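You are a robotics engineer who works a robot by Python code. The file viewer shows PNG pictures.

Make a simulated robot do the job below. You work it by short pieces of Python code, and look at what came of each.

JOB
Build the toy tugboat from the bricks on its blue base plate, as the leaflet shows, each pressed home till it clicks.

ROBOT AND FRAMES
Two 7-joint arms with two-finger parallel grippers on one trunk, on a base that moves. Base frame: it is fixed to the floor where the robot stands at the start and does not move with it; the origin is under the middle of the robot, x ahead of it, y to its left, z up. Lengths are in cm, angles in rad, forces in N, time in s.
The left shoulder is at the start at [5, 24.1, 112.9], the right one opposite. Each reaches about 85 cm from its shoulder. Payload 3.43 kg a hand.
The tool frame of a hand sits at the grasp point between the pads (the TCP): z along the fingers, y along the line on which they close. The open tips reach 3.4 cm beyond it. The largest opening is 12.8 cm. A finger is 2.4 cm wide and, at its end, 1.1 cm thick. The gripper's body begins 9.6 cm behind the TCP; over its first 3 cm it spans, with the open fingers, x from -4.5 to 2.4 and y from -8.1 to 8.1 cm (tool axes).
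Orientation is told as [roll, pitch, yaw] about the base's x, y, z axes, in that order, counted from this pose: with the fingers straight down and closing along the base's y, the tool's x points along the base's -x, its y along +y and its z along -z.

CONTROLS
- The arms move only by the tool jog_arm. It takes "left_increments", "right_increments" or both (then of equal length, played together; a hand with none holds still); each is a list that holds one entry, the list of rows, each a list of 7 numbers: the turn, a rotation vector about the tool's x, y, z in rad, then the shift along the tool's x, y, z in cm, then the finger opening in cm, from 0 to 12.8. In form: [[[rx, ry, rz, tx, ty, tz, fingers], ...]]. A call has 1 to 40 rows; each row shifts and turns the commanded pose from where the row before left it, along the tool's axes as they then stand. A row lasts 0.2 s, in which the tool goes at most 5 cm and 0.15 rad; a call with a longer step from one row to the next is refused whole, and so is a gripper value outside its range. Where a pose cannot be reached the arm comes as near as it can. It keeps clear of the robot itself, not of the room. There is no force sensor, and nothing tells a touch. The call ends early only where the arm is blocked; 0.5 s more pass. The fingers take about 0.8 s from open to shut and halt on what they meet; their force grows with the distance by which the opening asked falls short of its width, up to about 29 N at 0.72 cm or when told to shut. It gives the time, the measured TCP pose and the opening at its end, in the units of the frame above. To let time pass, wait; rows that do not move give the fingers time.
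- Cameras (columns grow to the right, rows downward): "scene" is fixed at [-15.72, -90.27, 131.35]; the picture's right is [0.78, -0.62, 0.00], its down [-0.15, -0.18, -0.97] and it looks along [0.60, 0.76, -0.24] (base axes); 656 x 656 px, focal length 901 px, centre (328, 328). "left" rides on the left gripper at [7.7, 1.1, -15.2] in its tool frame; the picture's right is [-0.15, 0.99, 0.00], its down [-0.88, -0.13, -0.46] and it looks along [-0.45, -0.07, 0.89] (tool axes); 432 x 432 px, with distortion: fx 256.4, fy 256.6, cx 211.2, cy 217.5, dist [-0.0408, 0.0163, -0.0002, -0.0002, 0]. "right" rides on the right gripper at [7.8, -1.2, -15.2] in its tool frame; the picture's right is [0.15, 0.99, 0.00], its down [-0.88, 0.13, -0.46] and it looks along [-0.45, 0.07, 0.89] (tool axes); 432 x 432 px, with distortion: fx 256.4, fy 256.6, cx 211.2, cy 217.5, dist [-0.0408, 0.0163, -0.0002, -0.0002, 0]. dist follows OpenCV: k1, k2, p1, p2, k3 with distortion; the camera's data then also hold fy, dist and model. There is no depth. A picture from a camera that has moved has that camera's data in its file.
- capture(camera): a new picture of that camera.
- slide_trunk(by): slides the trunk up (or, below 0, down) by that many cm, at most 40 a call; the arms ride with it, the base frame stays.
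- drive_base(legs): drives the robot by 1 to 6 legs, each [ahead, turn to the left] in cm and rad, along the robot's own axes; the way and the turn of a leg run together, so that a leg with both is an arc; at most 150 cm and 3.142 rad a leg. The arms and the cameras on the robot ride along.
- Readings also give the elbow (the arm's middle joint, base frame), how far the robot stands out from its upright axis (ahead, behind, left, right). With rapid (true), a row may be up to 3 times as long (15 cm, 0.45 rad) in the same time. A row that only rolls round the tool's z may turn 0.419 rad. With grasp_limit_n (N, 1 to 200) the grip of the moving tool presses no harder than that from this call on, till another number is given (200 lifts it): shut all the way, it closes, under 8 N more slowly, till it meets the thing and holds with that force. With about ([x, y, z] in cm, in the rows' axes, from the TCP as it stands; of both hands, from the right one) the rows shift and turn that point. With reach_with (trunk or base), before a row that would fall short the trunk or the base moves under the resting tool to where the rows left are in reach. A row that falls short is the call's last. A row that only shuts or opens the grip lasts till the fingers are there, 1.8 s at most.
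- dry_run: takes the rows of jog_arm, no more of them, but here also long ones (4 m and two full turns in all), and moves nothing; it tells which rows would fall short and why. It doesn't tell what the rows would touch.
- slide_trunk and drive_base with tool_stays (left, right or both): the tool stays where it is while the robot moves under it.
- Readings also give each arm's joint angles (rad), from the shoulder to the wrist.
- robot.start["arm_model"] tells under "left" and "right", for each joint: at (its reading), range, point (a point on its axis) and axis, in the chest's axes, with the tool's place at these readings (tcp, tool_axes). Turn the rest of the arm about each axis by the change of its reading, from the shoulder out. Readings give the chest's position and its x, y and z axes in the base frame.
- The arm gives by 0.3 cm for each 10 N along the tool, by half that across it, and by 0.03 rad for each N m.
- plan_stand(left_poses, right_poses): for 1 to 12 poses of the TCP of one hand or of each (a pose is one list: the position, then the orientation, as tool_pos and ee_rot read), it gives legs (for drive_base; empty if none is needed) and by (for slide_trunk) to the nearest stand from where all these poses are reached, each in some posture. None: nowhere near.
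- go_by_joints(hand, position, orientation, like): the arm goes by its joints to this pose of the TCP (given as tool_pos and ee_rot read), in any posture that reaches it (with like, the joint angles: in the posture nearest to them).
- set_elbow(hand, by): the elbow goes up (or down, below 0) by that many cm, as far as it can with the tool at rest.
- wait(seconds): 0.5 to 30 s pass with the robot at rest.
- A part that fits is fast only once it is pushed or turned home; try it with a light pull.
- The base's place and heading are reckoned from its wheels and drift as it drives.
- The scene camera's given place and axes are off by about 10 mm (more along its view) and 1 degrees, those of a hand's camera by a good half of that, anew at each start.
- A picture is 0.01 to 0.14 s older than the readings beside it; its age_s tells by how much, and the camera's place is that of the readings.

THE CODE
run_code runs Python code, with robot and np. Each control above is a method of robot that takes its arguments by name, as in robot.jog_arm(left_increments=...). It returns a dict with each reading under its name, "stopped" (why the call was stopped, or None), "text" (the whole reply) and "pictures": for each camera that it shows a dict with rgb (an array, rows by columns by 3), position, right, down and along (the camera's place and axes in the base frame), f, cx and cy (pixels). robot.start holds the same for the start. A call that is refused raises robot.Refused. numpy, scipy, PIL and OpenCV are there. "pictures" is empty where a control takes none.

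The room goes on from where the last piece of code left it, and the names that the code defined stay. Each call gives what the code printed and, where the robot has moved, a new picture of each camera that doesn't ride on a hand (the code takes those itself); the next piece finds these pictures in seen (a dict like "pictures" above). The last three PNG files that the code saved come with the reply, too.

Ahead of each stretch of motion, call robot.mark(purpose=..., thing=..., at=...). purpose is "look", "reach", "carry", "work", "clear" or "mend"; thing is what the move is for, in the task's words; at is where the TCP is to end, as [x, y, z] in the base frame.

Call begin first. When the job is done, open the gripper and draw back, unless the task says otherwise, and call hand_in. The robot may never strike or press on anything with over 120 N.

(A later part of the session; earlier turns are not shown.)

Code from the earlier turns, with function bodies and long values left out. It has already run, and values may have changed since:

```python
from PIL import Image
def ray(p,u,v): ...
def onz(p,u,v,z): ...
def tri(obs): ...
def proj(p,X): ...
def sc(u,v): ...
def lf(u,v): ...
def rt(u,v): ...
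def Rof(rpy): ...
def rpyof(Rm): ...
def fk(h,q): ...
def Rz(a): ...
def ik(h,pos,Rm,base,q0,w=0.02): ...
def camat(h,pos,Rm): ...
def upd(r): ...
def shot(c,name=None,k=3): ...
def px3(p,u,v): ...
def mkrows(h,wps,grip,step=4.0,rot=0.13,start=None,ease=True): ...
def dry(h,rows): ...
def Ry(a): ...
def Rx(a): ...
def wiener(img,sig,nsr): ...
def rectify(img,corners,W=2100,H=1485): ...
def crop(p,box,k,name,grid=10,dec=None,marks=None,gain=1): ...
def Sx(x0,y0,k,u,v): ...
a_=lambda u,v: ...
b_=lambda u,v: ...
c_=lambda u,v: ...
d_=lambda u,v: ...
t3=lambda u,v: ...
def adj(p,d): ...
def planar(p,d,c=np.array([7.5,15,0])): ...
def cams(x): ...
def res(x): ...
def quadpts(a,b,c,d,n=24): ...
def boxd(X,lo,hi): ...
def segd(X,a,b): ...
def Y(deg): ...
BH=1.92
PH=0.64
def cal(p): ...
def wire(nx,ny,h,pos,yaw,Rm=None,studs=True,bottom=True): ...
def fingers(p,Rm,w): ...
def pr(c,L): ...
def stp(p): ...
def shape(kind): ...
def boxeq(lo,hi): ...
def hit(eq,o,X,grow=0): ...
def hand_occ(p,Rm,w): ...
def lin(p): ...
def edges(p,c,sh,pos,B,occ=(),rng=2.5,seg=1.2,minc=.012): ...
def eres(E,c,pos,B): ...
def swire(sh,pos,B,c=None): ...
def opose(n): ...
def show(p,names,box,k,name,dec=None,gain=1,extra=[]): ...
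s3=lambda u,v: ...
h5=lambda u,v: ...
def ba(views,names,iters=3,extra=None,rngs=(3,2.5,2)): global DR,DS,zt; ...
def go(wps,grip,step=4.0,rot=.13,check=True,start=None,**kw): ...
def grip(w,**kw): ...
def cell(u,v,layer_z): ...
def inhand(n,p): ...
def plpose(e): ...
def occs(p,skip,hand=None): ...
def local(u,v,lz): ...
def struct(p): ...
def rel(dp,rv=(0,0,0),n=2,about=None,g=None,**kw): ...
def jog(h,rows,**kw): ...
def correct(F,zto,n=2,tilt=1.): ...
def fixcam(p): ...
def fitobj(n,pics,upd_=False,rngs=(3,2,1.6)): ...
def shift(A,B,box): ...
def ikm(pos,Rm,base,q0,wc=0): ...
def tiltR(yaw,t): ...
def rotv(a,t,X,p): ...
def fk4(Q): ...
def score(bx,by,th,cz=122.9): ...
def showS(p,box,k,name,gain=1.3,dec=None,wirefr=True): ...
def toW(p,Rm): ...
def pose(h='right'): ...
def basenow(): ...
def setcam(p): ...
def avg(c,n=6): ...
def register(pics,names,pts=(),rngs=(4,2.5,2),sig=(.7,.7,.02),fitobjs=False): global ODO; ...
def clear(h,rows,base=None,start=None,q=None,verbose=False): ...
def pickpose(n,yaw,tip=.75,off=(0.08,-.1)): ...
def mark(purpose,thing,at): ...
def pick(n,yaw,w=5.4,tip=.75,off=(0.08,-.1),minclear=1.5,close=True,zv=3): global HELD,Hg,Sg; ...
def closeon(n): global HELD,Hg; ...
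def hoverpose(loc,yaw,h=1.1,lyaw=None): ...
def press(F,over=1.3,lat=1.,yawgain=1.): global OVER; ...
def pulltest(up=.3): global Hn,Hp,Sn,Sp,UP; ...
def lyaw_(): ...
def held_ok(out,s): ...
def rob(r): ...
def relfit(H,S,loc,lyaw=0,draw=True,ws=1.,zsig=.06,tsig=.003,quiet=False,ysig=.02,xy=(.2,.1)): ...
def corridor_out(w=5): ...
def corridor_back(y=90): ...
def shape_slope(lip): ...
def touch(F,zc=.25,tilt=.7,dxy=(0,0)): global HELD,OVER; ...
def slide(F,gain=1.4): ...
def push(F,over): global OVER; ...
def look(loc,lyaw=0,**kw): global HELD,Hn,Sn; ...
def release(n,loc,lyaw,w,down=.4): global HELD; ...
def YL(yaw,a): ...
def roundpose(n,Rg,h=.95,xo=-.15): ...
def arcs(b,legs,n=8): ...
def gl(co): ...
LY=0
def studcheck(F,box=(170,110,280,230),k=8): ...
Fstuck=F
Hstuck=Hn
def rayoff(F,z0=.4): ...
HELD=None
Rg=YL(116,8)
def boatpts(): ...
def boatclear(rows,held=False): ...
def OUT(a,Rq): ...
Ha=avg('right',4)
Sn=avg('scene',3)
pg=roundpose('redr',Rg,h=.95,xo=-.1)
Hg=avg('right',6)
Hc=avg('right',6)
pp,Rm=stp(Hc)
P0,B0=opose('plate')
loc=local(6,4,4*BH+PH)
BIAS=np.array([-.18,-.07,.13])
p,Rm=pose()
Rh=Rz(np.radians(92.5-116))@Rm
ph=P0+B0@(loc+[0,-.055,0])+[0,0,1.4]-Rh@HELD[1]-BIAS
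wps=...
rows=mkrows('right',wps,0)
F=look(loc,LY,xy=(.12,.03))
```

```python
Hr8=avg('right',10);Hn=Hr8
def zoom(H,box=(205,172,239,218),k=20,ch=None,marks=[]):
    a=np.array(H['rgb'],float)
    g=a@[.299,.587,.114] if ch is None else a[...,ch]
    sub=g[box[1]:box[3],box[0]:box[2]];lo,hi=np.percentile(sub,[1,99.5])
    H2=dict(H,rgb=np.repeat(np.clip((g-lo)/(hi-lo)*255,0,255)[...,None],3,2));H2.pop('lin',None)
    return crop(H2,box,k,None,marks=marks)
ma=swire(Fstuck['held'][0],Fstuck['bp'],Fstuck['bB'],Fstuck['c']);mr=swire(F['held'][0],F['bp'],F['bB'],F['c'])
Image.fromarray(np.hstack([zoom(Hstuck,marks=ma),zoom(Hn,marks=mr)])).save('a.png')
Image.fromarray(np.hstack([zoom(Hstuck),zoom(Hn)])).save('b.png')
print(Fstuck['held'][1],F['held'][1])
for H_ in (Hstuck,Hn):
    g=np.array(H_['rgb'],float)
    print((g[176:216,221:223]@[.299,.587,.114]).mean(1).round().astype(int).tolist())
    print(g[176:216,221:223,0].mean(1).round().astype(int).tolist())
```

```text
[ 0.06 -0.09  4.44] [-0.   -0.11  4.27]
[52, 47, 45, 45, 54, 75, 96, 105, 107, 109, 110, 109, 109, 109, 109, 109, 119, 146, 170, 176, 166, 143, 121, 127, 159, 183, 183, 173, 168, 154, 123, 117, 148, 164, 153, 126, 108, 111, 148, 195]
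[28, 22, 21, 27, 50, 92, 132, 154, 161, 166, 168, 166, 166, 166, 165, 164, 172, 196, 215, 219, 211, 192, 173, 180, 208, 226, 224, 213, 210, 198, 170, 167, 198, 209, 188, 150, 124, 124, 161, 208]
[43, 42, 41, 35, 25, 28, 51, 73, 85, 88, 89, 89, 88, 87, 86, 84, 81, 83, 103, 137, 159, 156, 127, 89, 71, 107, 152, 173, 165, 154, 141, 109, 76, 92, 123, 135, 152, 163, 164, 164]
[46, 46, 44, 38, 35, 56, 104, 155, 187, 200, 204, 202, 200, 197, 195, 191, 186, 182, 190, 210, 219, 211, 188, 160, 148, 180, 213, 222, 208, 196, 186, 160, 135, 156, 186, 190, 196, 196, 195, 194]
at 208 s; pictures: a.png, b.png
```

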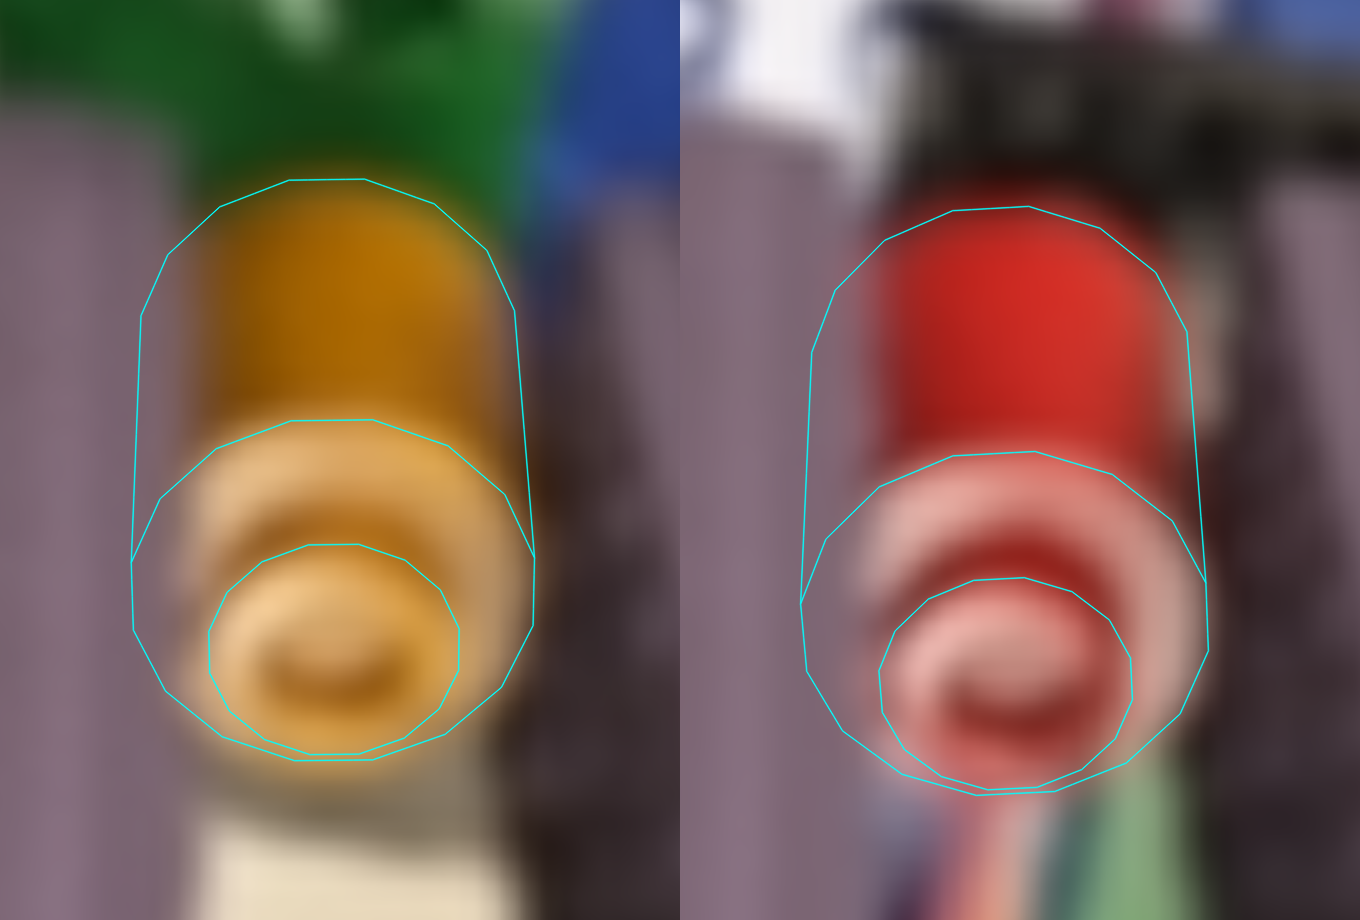

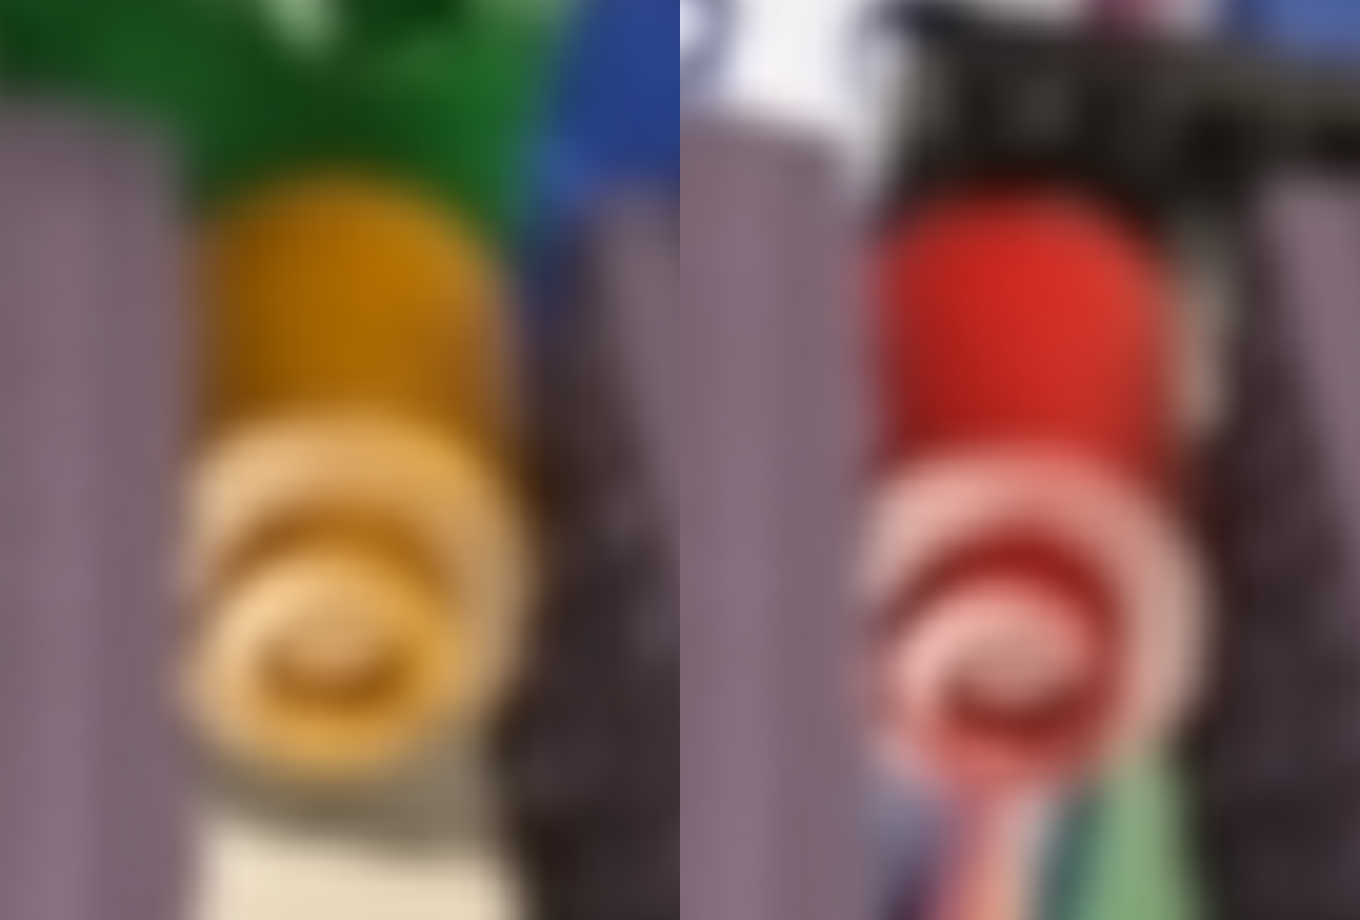

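```python
BIAS=F['x'][:3].copy()
mark('carry','red round brick',pose()[0]-[0,0,.6])
p_before=pose()[0];Hhov,Shov=Hn,Sn
touch(F,zc=.42,tilt=.5,dxy=(0,-.055))
print(pose()[0]-p_before)
F=look(loc,LY,xy=(.05,.03));studcheck(F,box=(180,130,300,260),k=7);print('at contact level',rayoff(F))
```

```text
t 208.6 [79.65, -16.94, 102.65] [0.005, -0.146, 1.605] grip 1.44 elb [53.58, -28.48, 138.74] q [0.564, 2.257, -1.408, 1.401, -0.635, 1.052, 1.812]
[-0.17 -0.19 -0.67]
plate [ 77.39 -13.32] 2.51 [(41, 0.18)]
offset [-0.101 -0.021  0.453] rot deg [0.1  0.44 0.  ] | cam [-0.162 -0.021  0.025] [0.3 0.3 2.6] inhand d [ 0.001  0.    -0.001] [-0.4  0.4  2.5] bias [-0.13  0.06]
   edges [(25, 0.36), (0, None), (6, 0.44), (14, 0.48), (0, None), (5, 0.35), (14, 0.41), (0, None), (9, 0.24), (10, 0.5), (0, None), (0, None)] held 14 0.17 scene 3 1.01
at contact level (np.float64(-0.101), np.float64(0.01))
at 209 s; pictures: scene, fit.png, a.png
```

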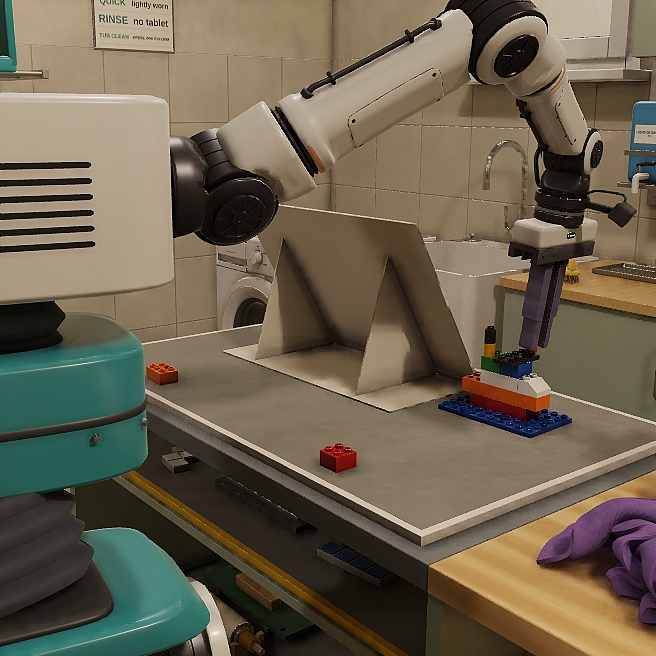

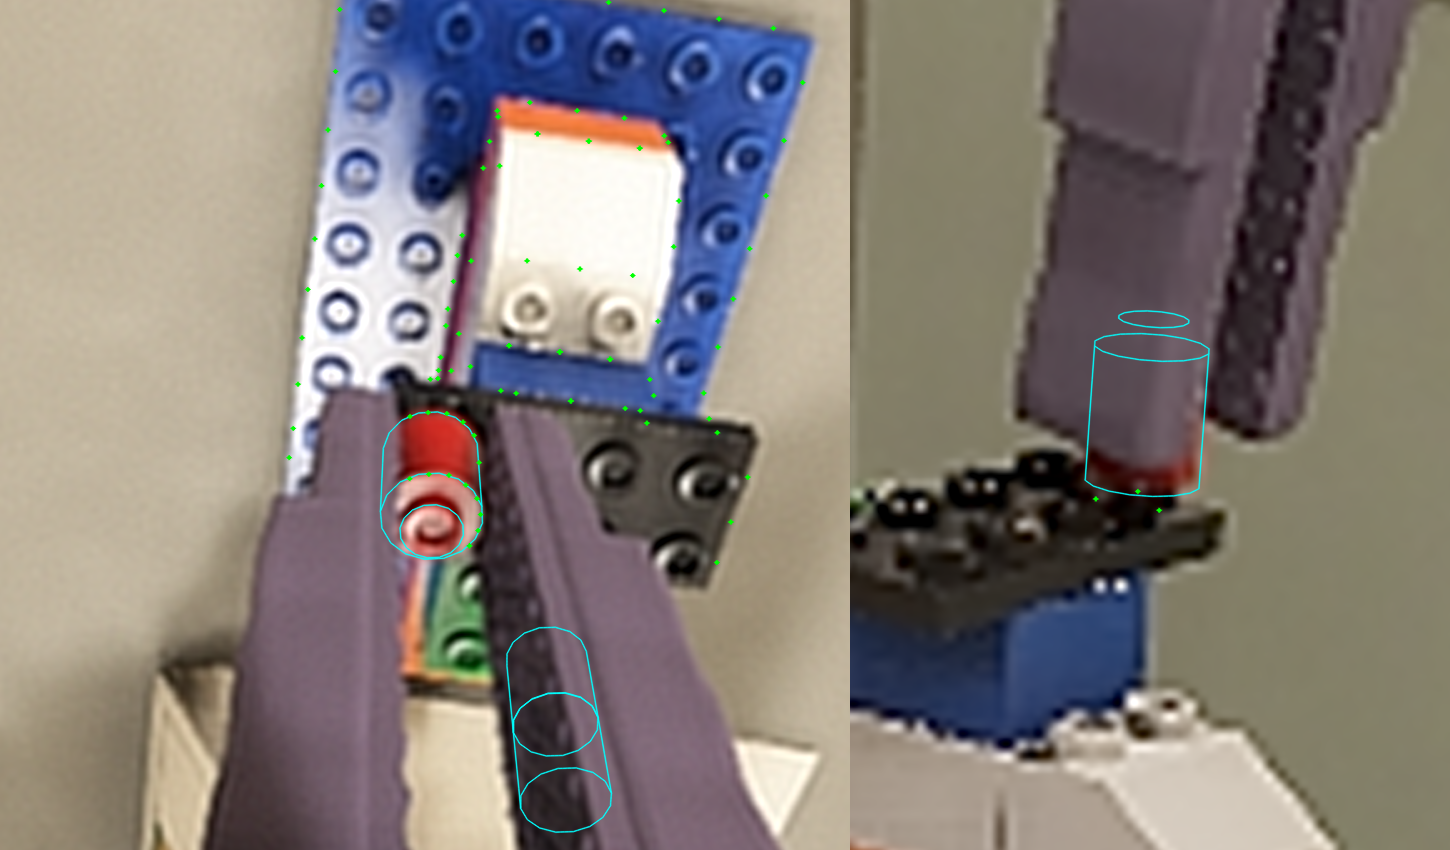

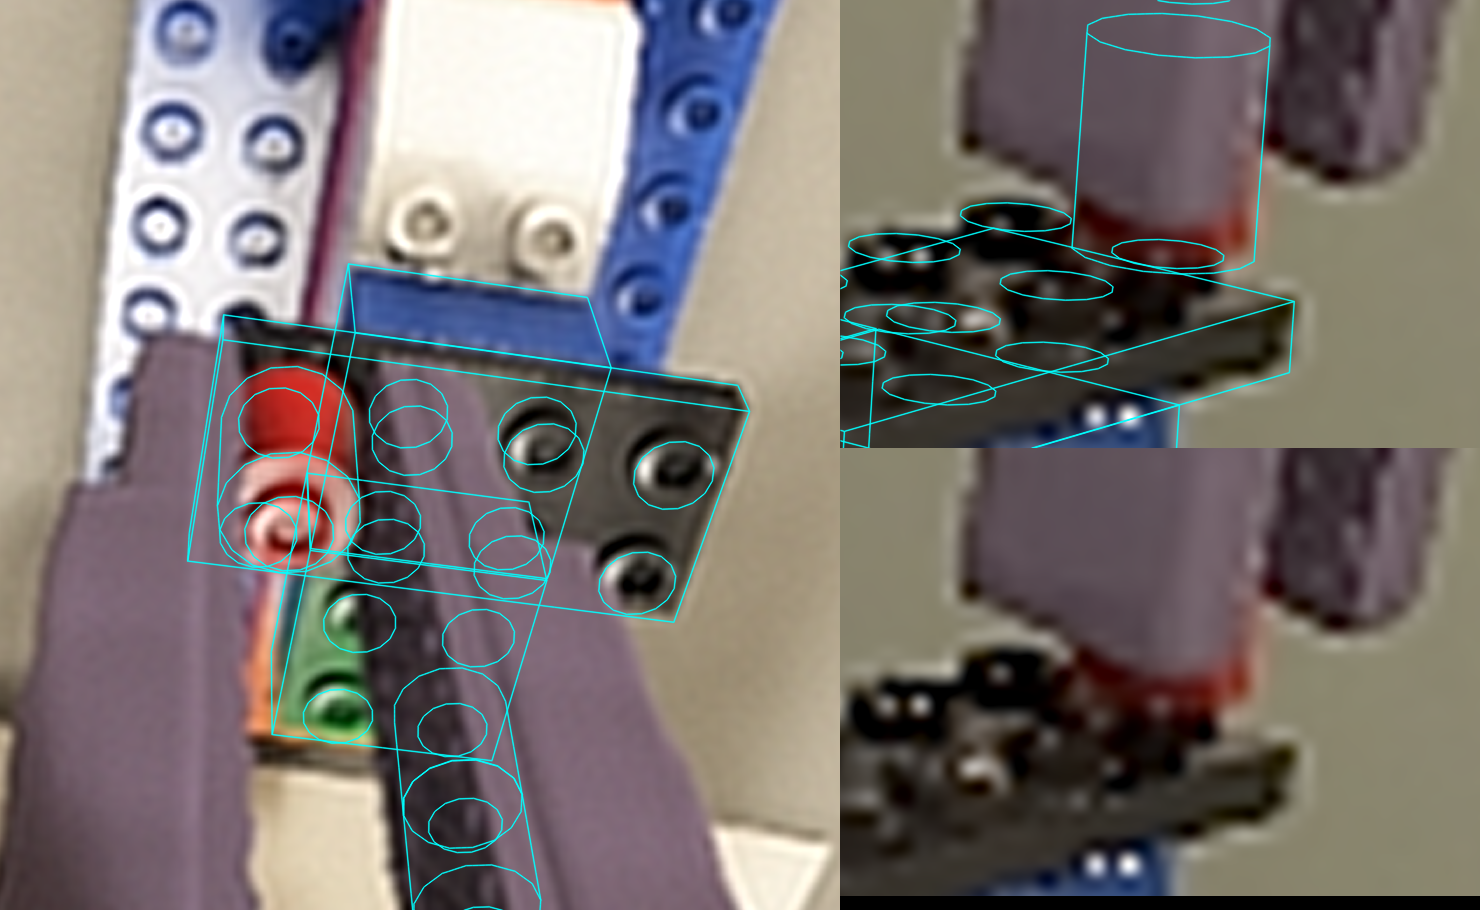

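```python
B0=opose('plate')[1];p,Rm=pose()
d=B0@np.array([.10,-.015,0])
jog('right',[[0,0,0,*map(float,Rm.T@d),0]]);OVER=.05
print(pose()[0]-p)
F=look(loc,LY,xy=(.05,.03));studcheck(F,box=(180,130,300,260),k=7);print('at contact level',rayoff(F))
F2=relfit(avg('right',6),None,loc,LY,xy=(.05,.03),draw=False);print(rayoff(F2))
```

```text
t 208.9 [79.65, -16.95, 102.65] [0.003, -0.146, 1.605] grip 1.44 elb [53.58, -28.48, 138.74] q [0.564, 2.257, -1.41, 1.401, -0.635, 1.052, 1.812]
[ 0.   -0.01  0.  ]
plate [ 77.39 -13.32] 2.54 [(41, 0.17)]
offset [-0.096 -0.053  0.449] rot deg [0.13 0.37 0.  ] | cam [-0.16  -0.034  0.001] [0.5 0.5 4.2] inhand d [ 0.006  0.002 -0.022] [-0.4  0.1  2.8] bias [-0.04  0.  ]
   edges [(24, 0.27), (0, None), (7, 0.73), (12, 0.56), (0, None), (5, 0.32), (14, 0.43), (0, None), (9, 0.22), (10, 0.48), (0, None), (0, None)] held 14 0.18 scene 5 0.59
at contact level (np.float64(-0.096), np.float64(-0.024))
offset [-0.107 -0.016  0.389] rot deg [0.11 0.37 0.  ] | cam [-0.17  -0.008 -0.041] [0.3 0.4 4.3] inhand d [-0.002  0.004 -0.002] [-0.4  0.2  2.6] bias [-0.11  0.01]
   edges [(24, 0.32), (0, None), (7, 0.84), (12, 0.46), (0, None), (5, 0.35), (12, 0.45), (0, None), (9, 0.27), (10, 0.46), (0, None), (0, None)] held 14 0.19 scene 0 None
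(np.float64(-0.107), np.float64(-0.022))
at 209 s; pictures: scene, fit.png, a.png
```

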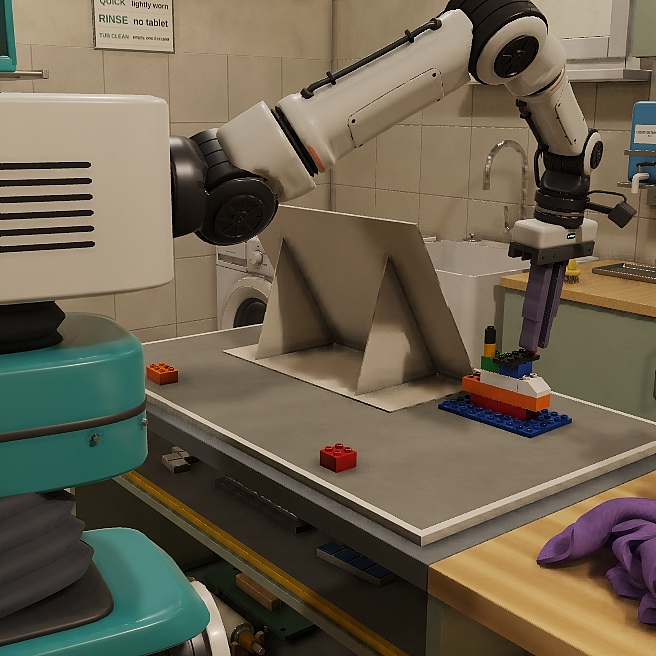

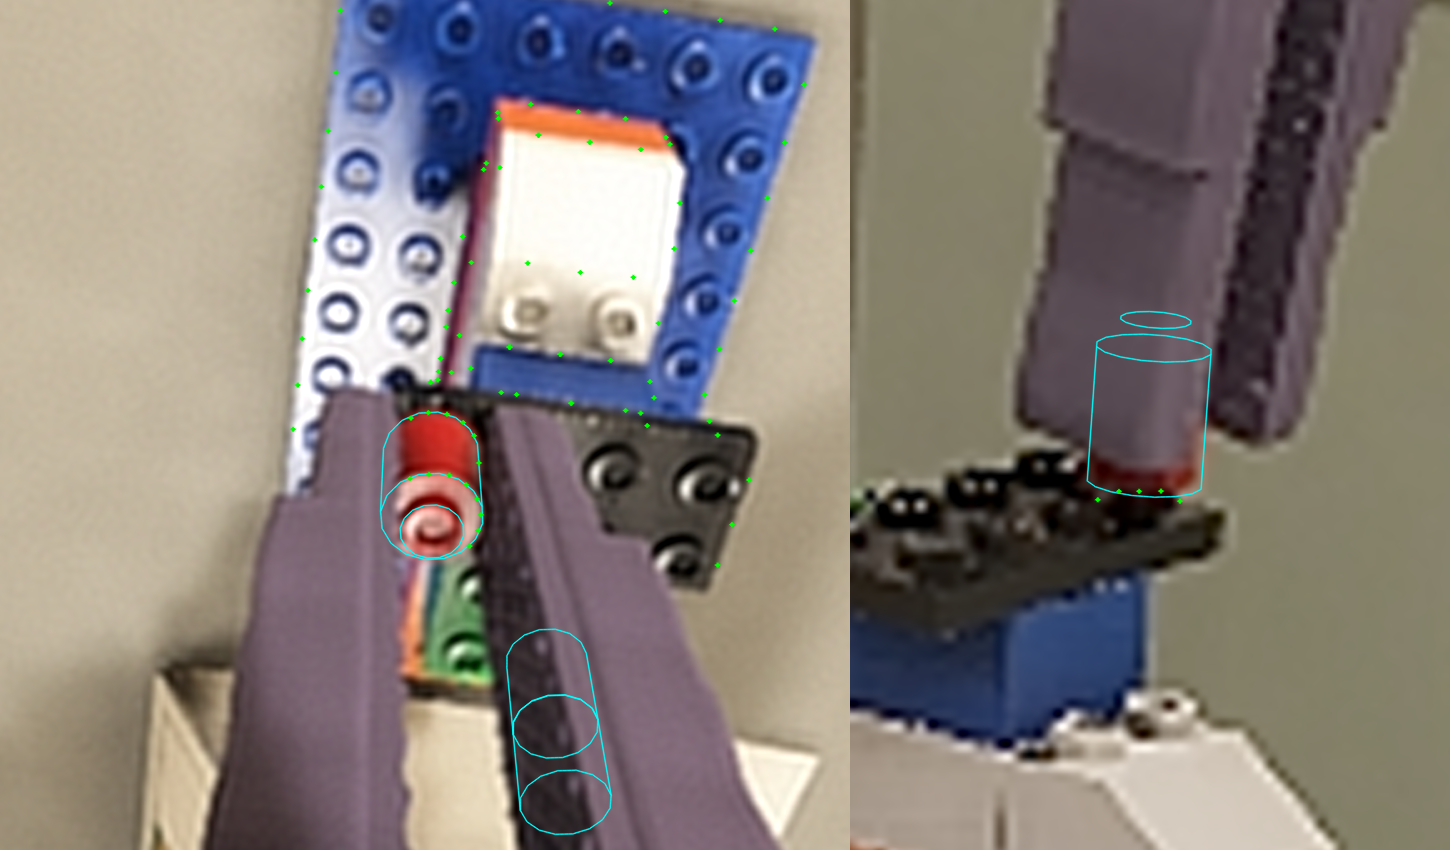

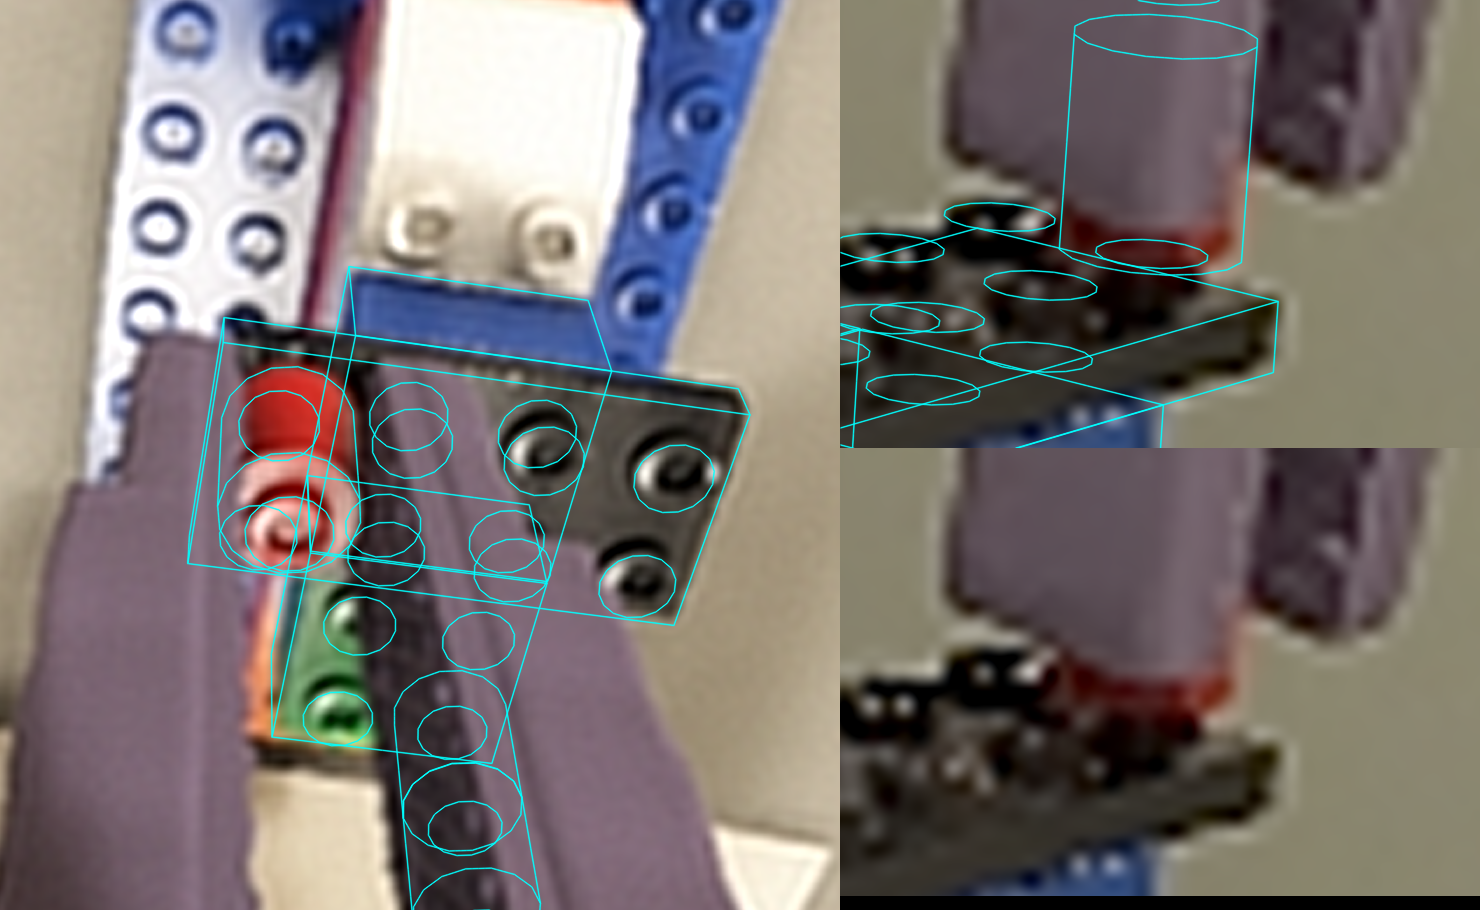

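```python
p,Rm=pose()
d=B0@np.array([.07,0.01,.06])
jog('right',[[0,0,0,*map(float,Rm.T@d),0],[0,0,0,0,0,0,0]]);OVER=0
print(pose()[0]-p)
F=look(loc,LY,xy=(.05,.03));studcheck(F,box=(180,130,300,260),k=7);print('at contact level',rayoff(F))
F2=relfit(avg('right',6),None,loc,LY,xy=(.05,.03),draw=False);print(rayoff(F2))
```

```text
t 209.4 [79.76, -16.91, 102.63] [0.003, -0.143, 1.605] grip 1.44 elb [53.74, -28.52, 138.7] q [0.562, 2.253, -1.407, 1.395, -0.635, 1.056, 1.81]
[ 0.11  0.04 -0.02]
plate [ 77.39 -13.32] 2.47 [(41, 0.18)]
offset [-0.012 -0.037  0.394] rot deg [-0.   0.4  0. ] | cam [-0.197 -0.019 -0.037] [0.5 0.3 3.5] inhand d [ 0.     0.    -0.005] [-0.4  0.3  2. ] bias [-0.13  0.03]
   edges [(24, 0.33), (0, None), (7, 0.71), (12, 0.41), (0, None), (5, 0.35), (14, 0.44), (0, None), (10, 0.36), (11, 0.54), (0, None), (0, None)] held 15 0.53 scene 5 0.72
at contact level (np.float64(-0.012), np.float64(-0.041))
offset [-0.013 -0.037  0.391] rot deg [-0.01  0.4   0.  ] | cam [-0.198 -0.019 -0.037] [0.5 0.2 3.7] inhand d [ 0.     0.001 -0.002] [-0.3  0.3  1.9] bias [-0.12  0.04]
   edges [(24, 0.33), (0, None), (7, 0.7), (12, 0.41), (0, None), (5, 0.35), (14, 0.47), (0, None), (9, 0.29), (11, 0.54), (0, None), (0, None)] held 14 0.17 scene 0 None
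(np.float64(-0.013), np.float64(-0.042))
at 209 s; pictures: scene, fit.png, a.png
```

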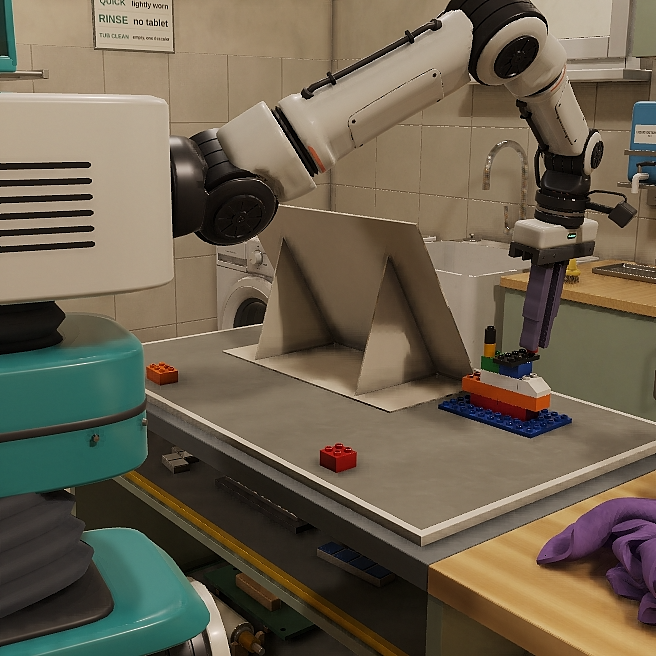

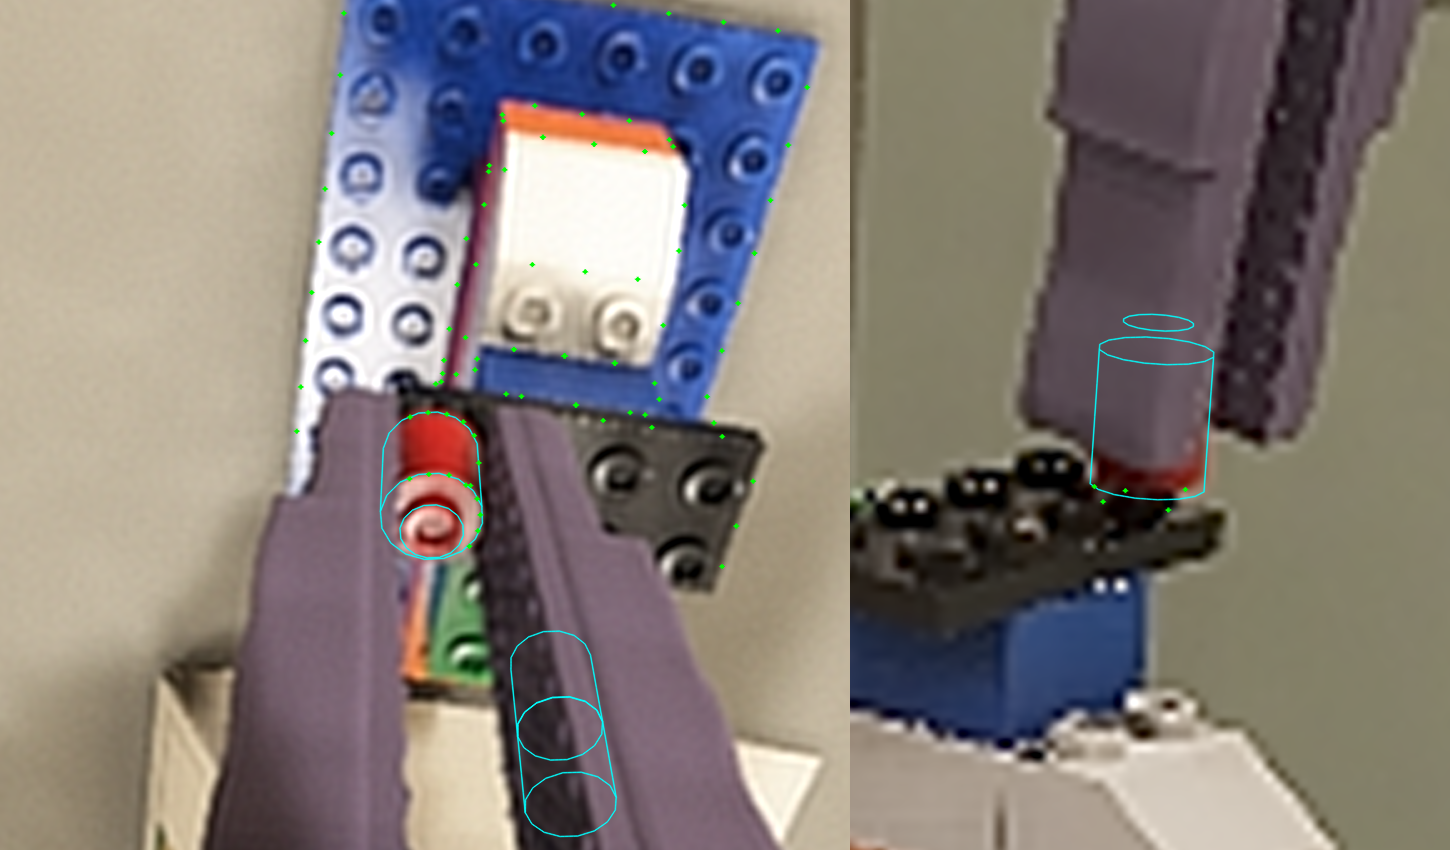

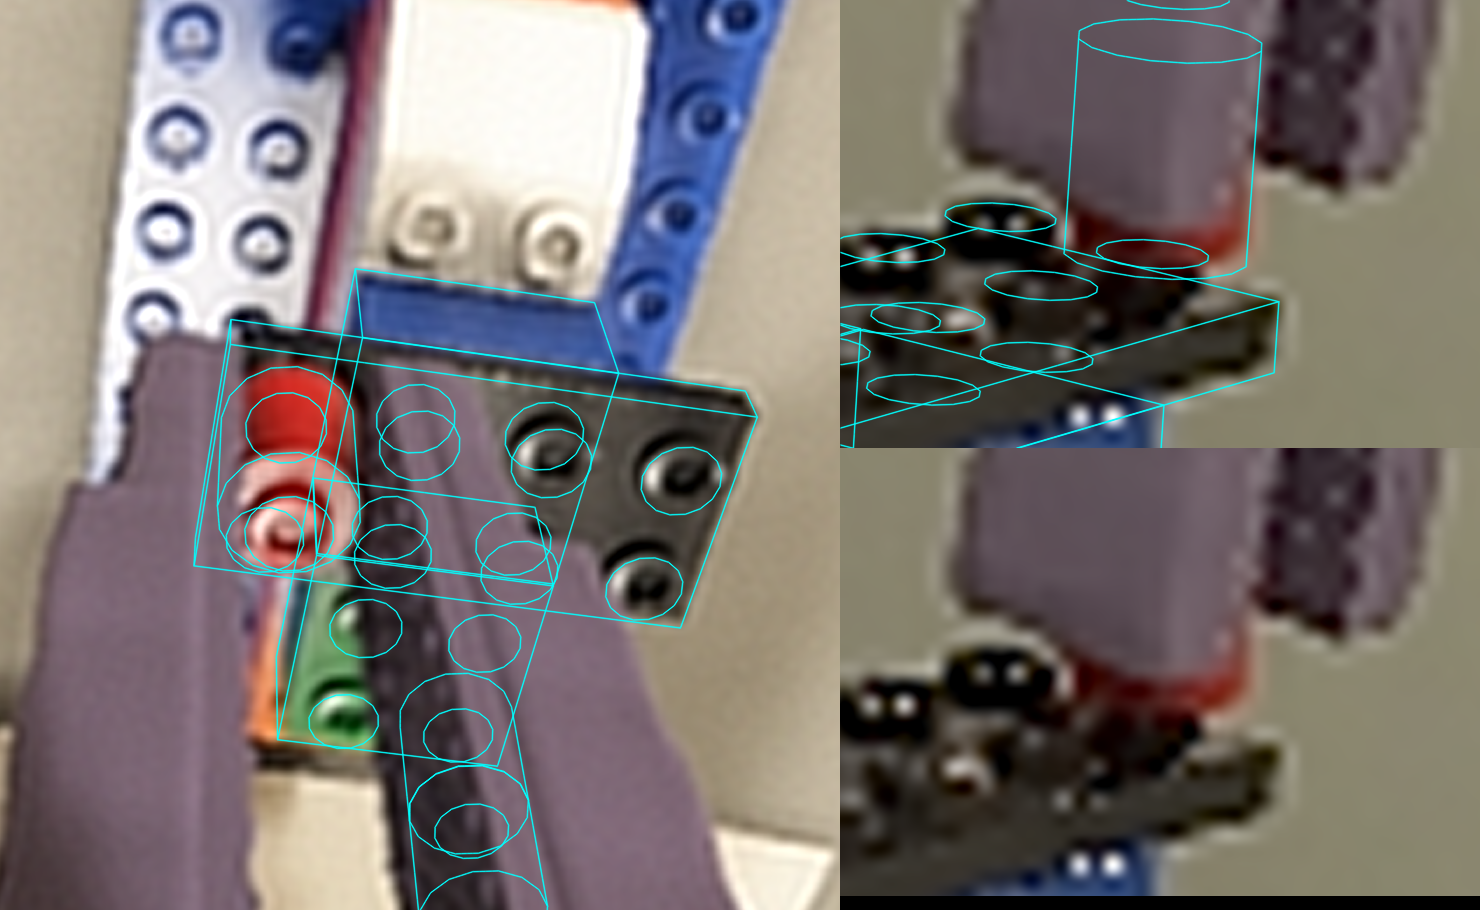

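```python
mark('work','red round brick',pose()[0]-[0,0,.4])
Hpre,Spre,Fpre=Hn,Sn,F
p,Rm=pose();d=B0@np.array([0,0.025,-.48])
jog('right',[[0,0,0,*map(float,Rm.T@d/2),0]]*2)
F=look(loc,LY,xy=(.05,.03));studcheck(F,box=(180,130,300,260),k=7);print('at contact level',rayoff(F));print(pose()[0]-p)
```

```text
t 210.0 [79.75, -16.9, 102.63] [-0.002, -0.145, 1.605] grip 1.44 elb [53.86, -28.07, 138.36] q [0.564, 2.251, -1.41, 1.393, -0.634, 1.052, 1.808]
plate [ 77.39 -13.32] 2.51 [(41, 0.18)]
offset [ 0.065 -0.073  0.51 ] rot deg [0.12 0.26 0.  ] | cam [-0.024 -0.1   -0.025] [0.8 0.6 2.1] inhand d [ 0.015 -0.004 -0.048] [-0.4  0.2  2.5] bias [-0.02  0.02]
   edges [(25, 0.24), (0, None), (7, 0.88), (12, 0.48), (0, None), (5, 0.46), (15, 0.49), (0, None), (9, 0.29), (11, 0.5), (0, None), (0, None)] held 14 0.21 scene 4 0.12
at contact level (np.float64(0.065), np.float64(-0.01))
[-0.01  0.01  0.  ]
at 210 s; pictures: scene, fit.png, a.png
```

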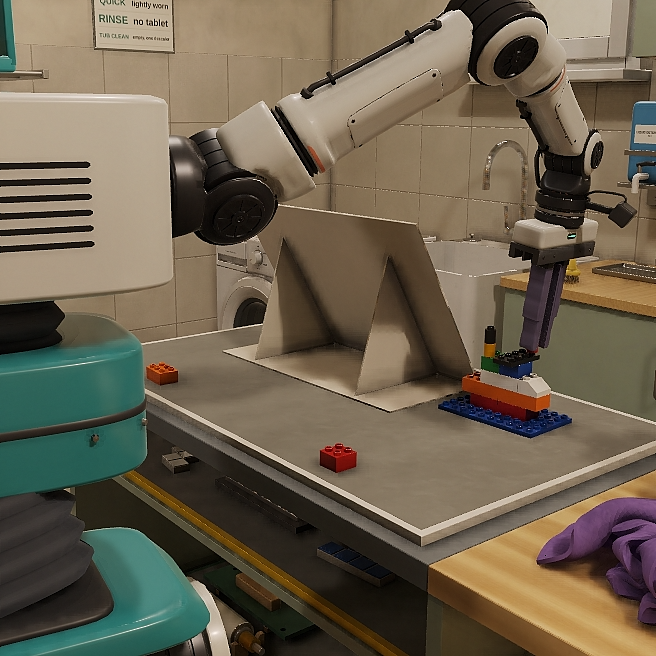

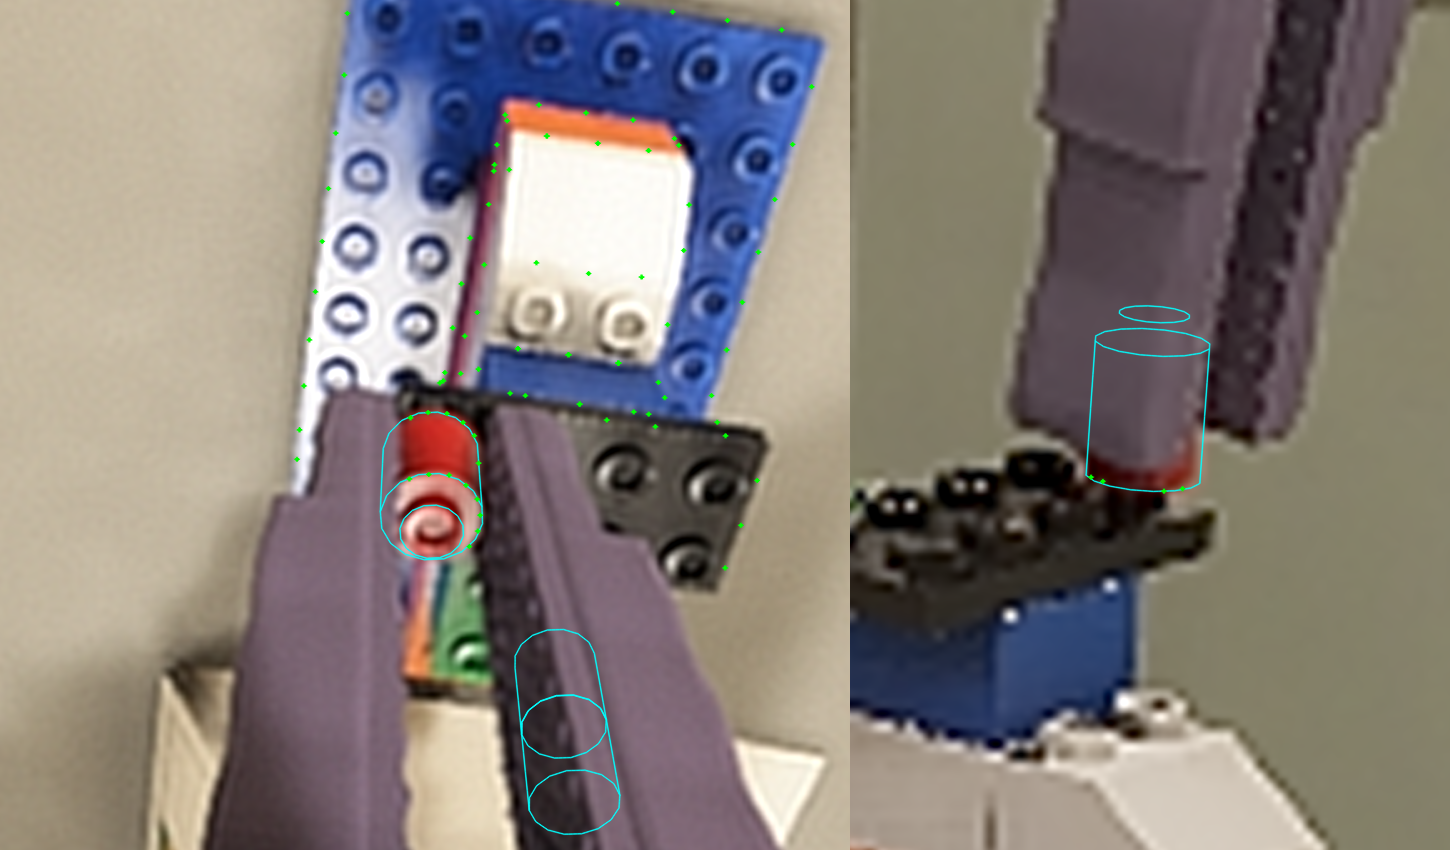

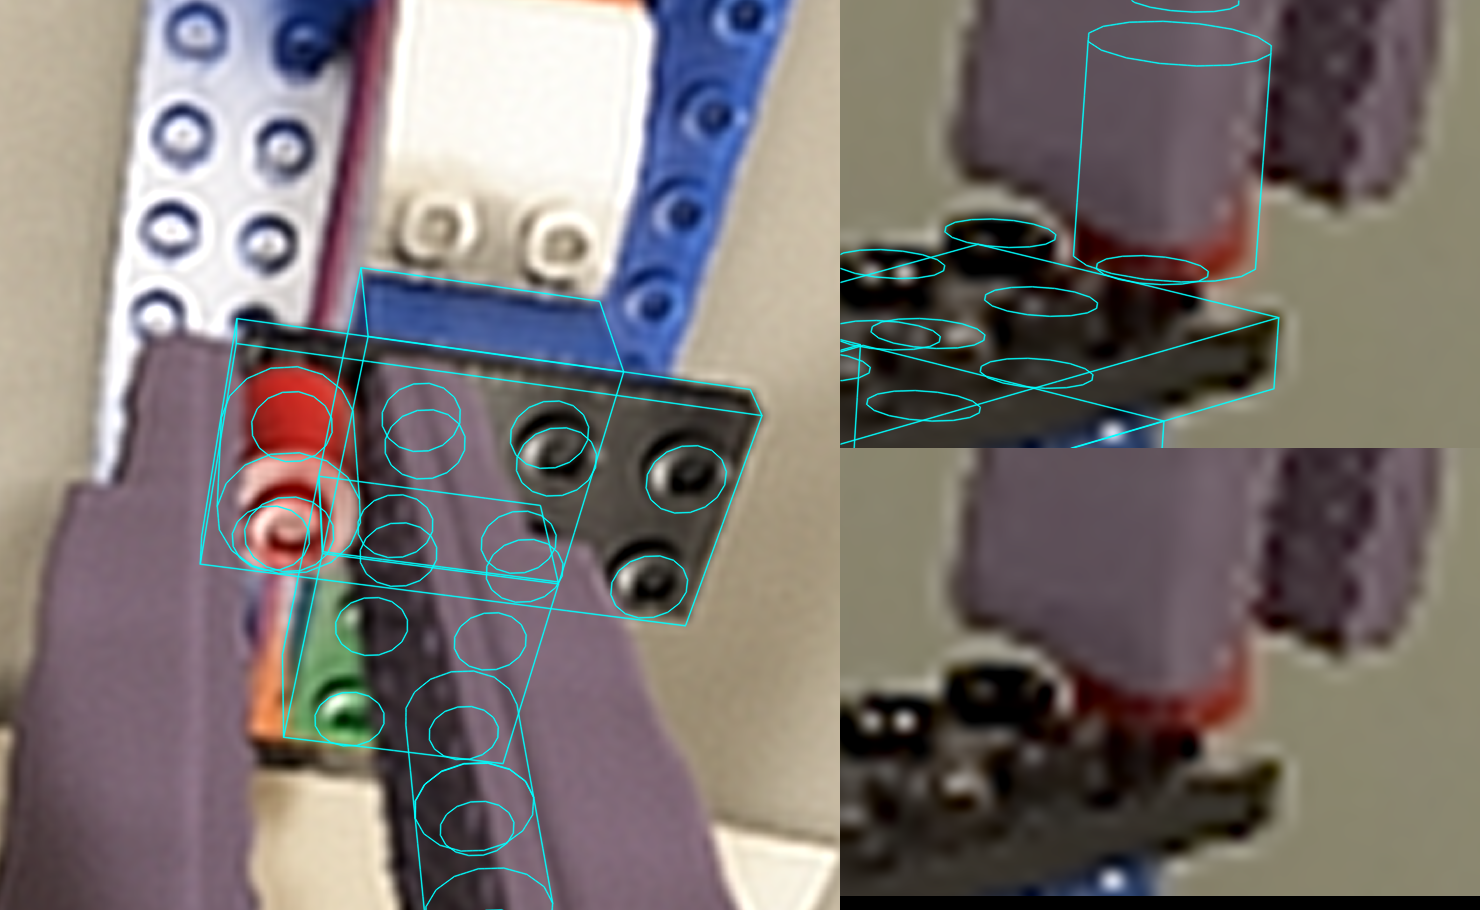

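```python
Hn=avg('right',10);Sn=avg('scene',8)
for nm,A in (('hover',Shov),('pre',Spre)):
    print(nm,'scene fingers',shift(A,Sn,(518,300,556,348)),'body',shift(A,Sn,(508,222,596,262)),'black plate',shift(A,Sn,(490,357,525,372)),'funnel',shift(A,Sn,(478,322,502,350)))
for nm,A in (('hover',Hhov),('pre',Hpre)):
    print(nm,'hand: top',shift(A,Hn,(255,175,295,215)),'slope',shift(A,Hn,(225,112,280,175)),'baseplate',shift(A,Hn,(195,100,228,165)),'red',shift(A,Hn,(214,183,230,211)))
Fs=[relfit(Hn,None,loc,LY,xy=(.05,.03),draw=False)]
PLb=list(Hn['PL'])
F=Fs[0]
c=F['c'];M=swire(F['held'][0],F['bp'],F['bB'],c)
for s_,pos,B,k_ in struct(Hn)[8:10]: M+=swire(s_,pos,B,c)
crop(Hn,(205,160,295,225),16,'a',marks=M,dec=(1,.01),gain=1.6)
crop(Sn,(510,335,550,368),28,'b',gain=2.0)
```

```text
hover scene fingers (array([0.16, 4.19], dtype=float32), 0.978) body (array([0.32, 4.3 ], dtype=float32), 0.969) black plate (array([-0.05, -0.08], dtype=float32), 0.961) funnel (array([ 0.06, -0.05], dtype=float32), 0.999)
pre scene fingers (array([-0.02,  0.01], dtype=float32), 0.999) body (array([-0.08,  0.19], dtype=float32), 0.996) black plate (array([-0.04, -0.06], dtype=float32), 0.964) funnel (array([ 0.03, -0.05], dtype=float32), 0.999)
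hover hand: top (array([-0.65,  3.68], dtype=float32), 0.979) slope (array([-1.  ,  2.77], dtype=float32), 0.994) baseplate (array([-1.19,  2.32], dtype=float32), 0.967) red (array([-0.04,  0.03], dtype=float32), 0.995)
pre hand: top (array([ 0.78, -0.09], dtype=float32), 0.998) slope (array([ 0.83, -0.22], dtype=float32), 0.998) baseplate (array([ 0.72, -0.12], dtype=float32), 0.996) red (array([0.01, 0.02], dtype=float32), 0.998)
offset [ 0.044 -0.015  0.398] rot deg [0.09 0.24 0.  ] | cam [-0.041 -0.065 -0.093] [0.4 0.5 2.6] inhand d [-0.001  0.002 -0.002] [-0.4  0.3  2.1] bias [-0.1   0.02]
   edges [(24, 0.31), (0, None), (7, 0.87), (12, 0.36), (0, None), (5, 0.47), (15, 0.5), (0, None), (9, 0.31), (11, 0.52), (0, None), (0, None)] held 14 0.18 scene 0 None
at 210 s; pictures: a.png, b.png
```

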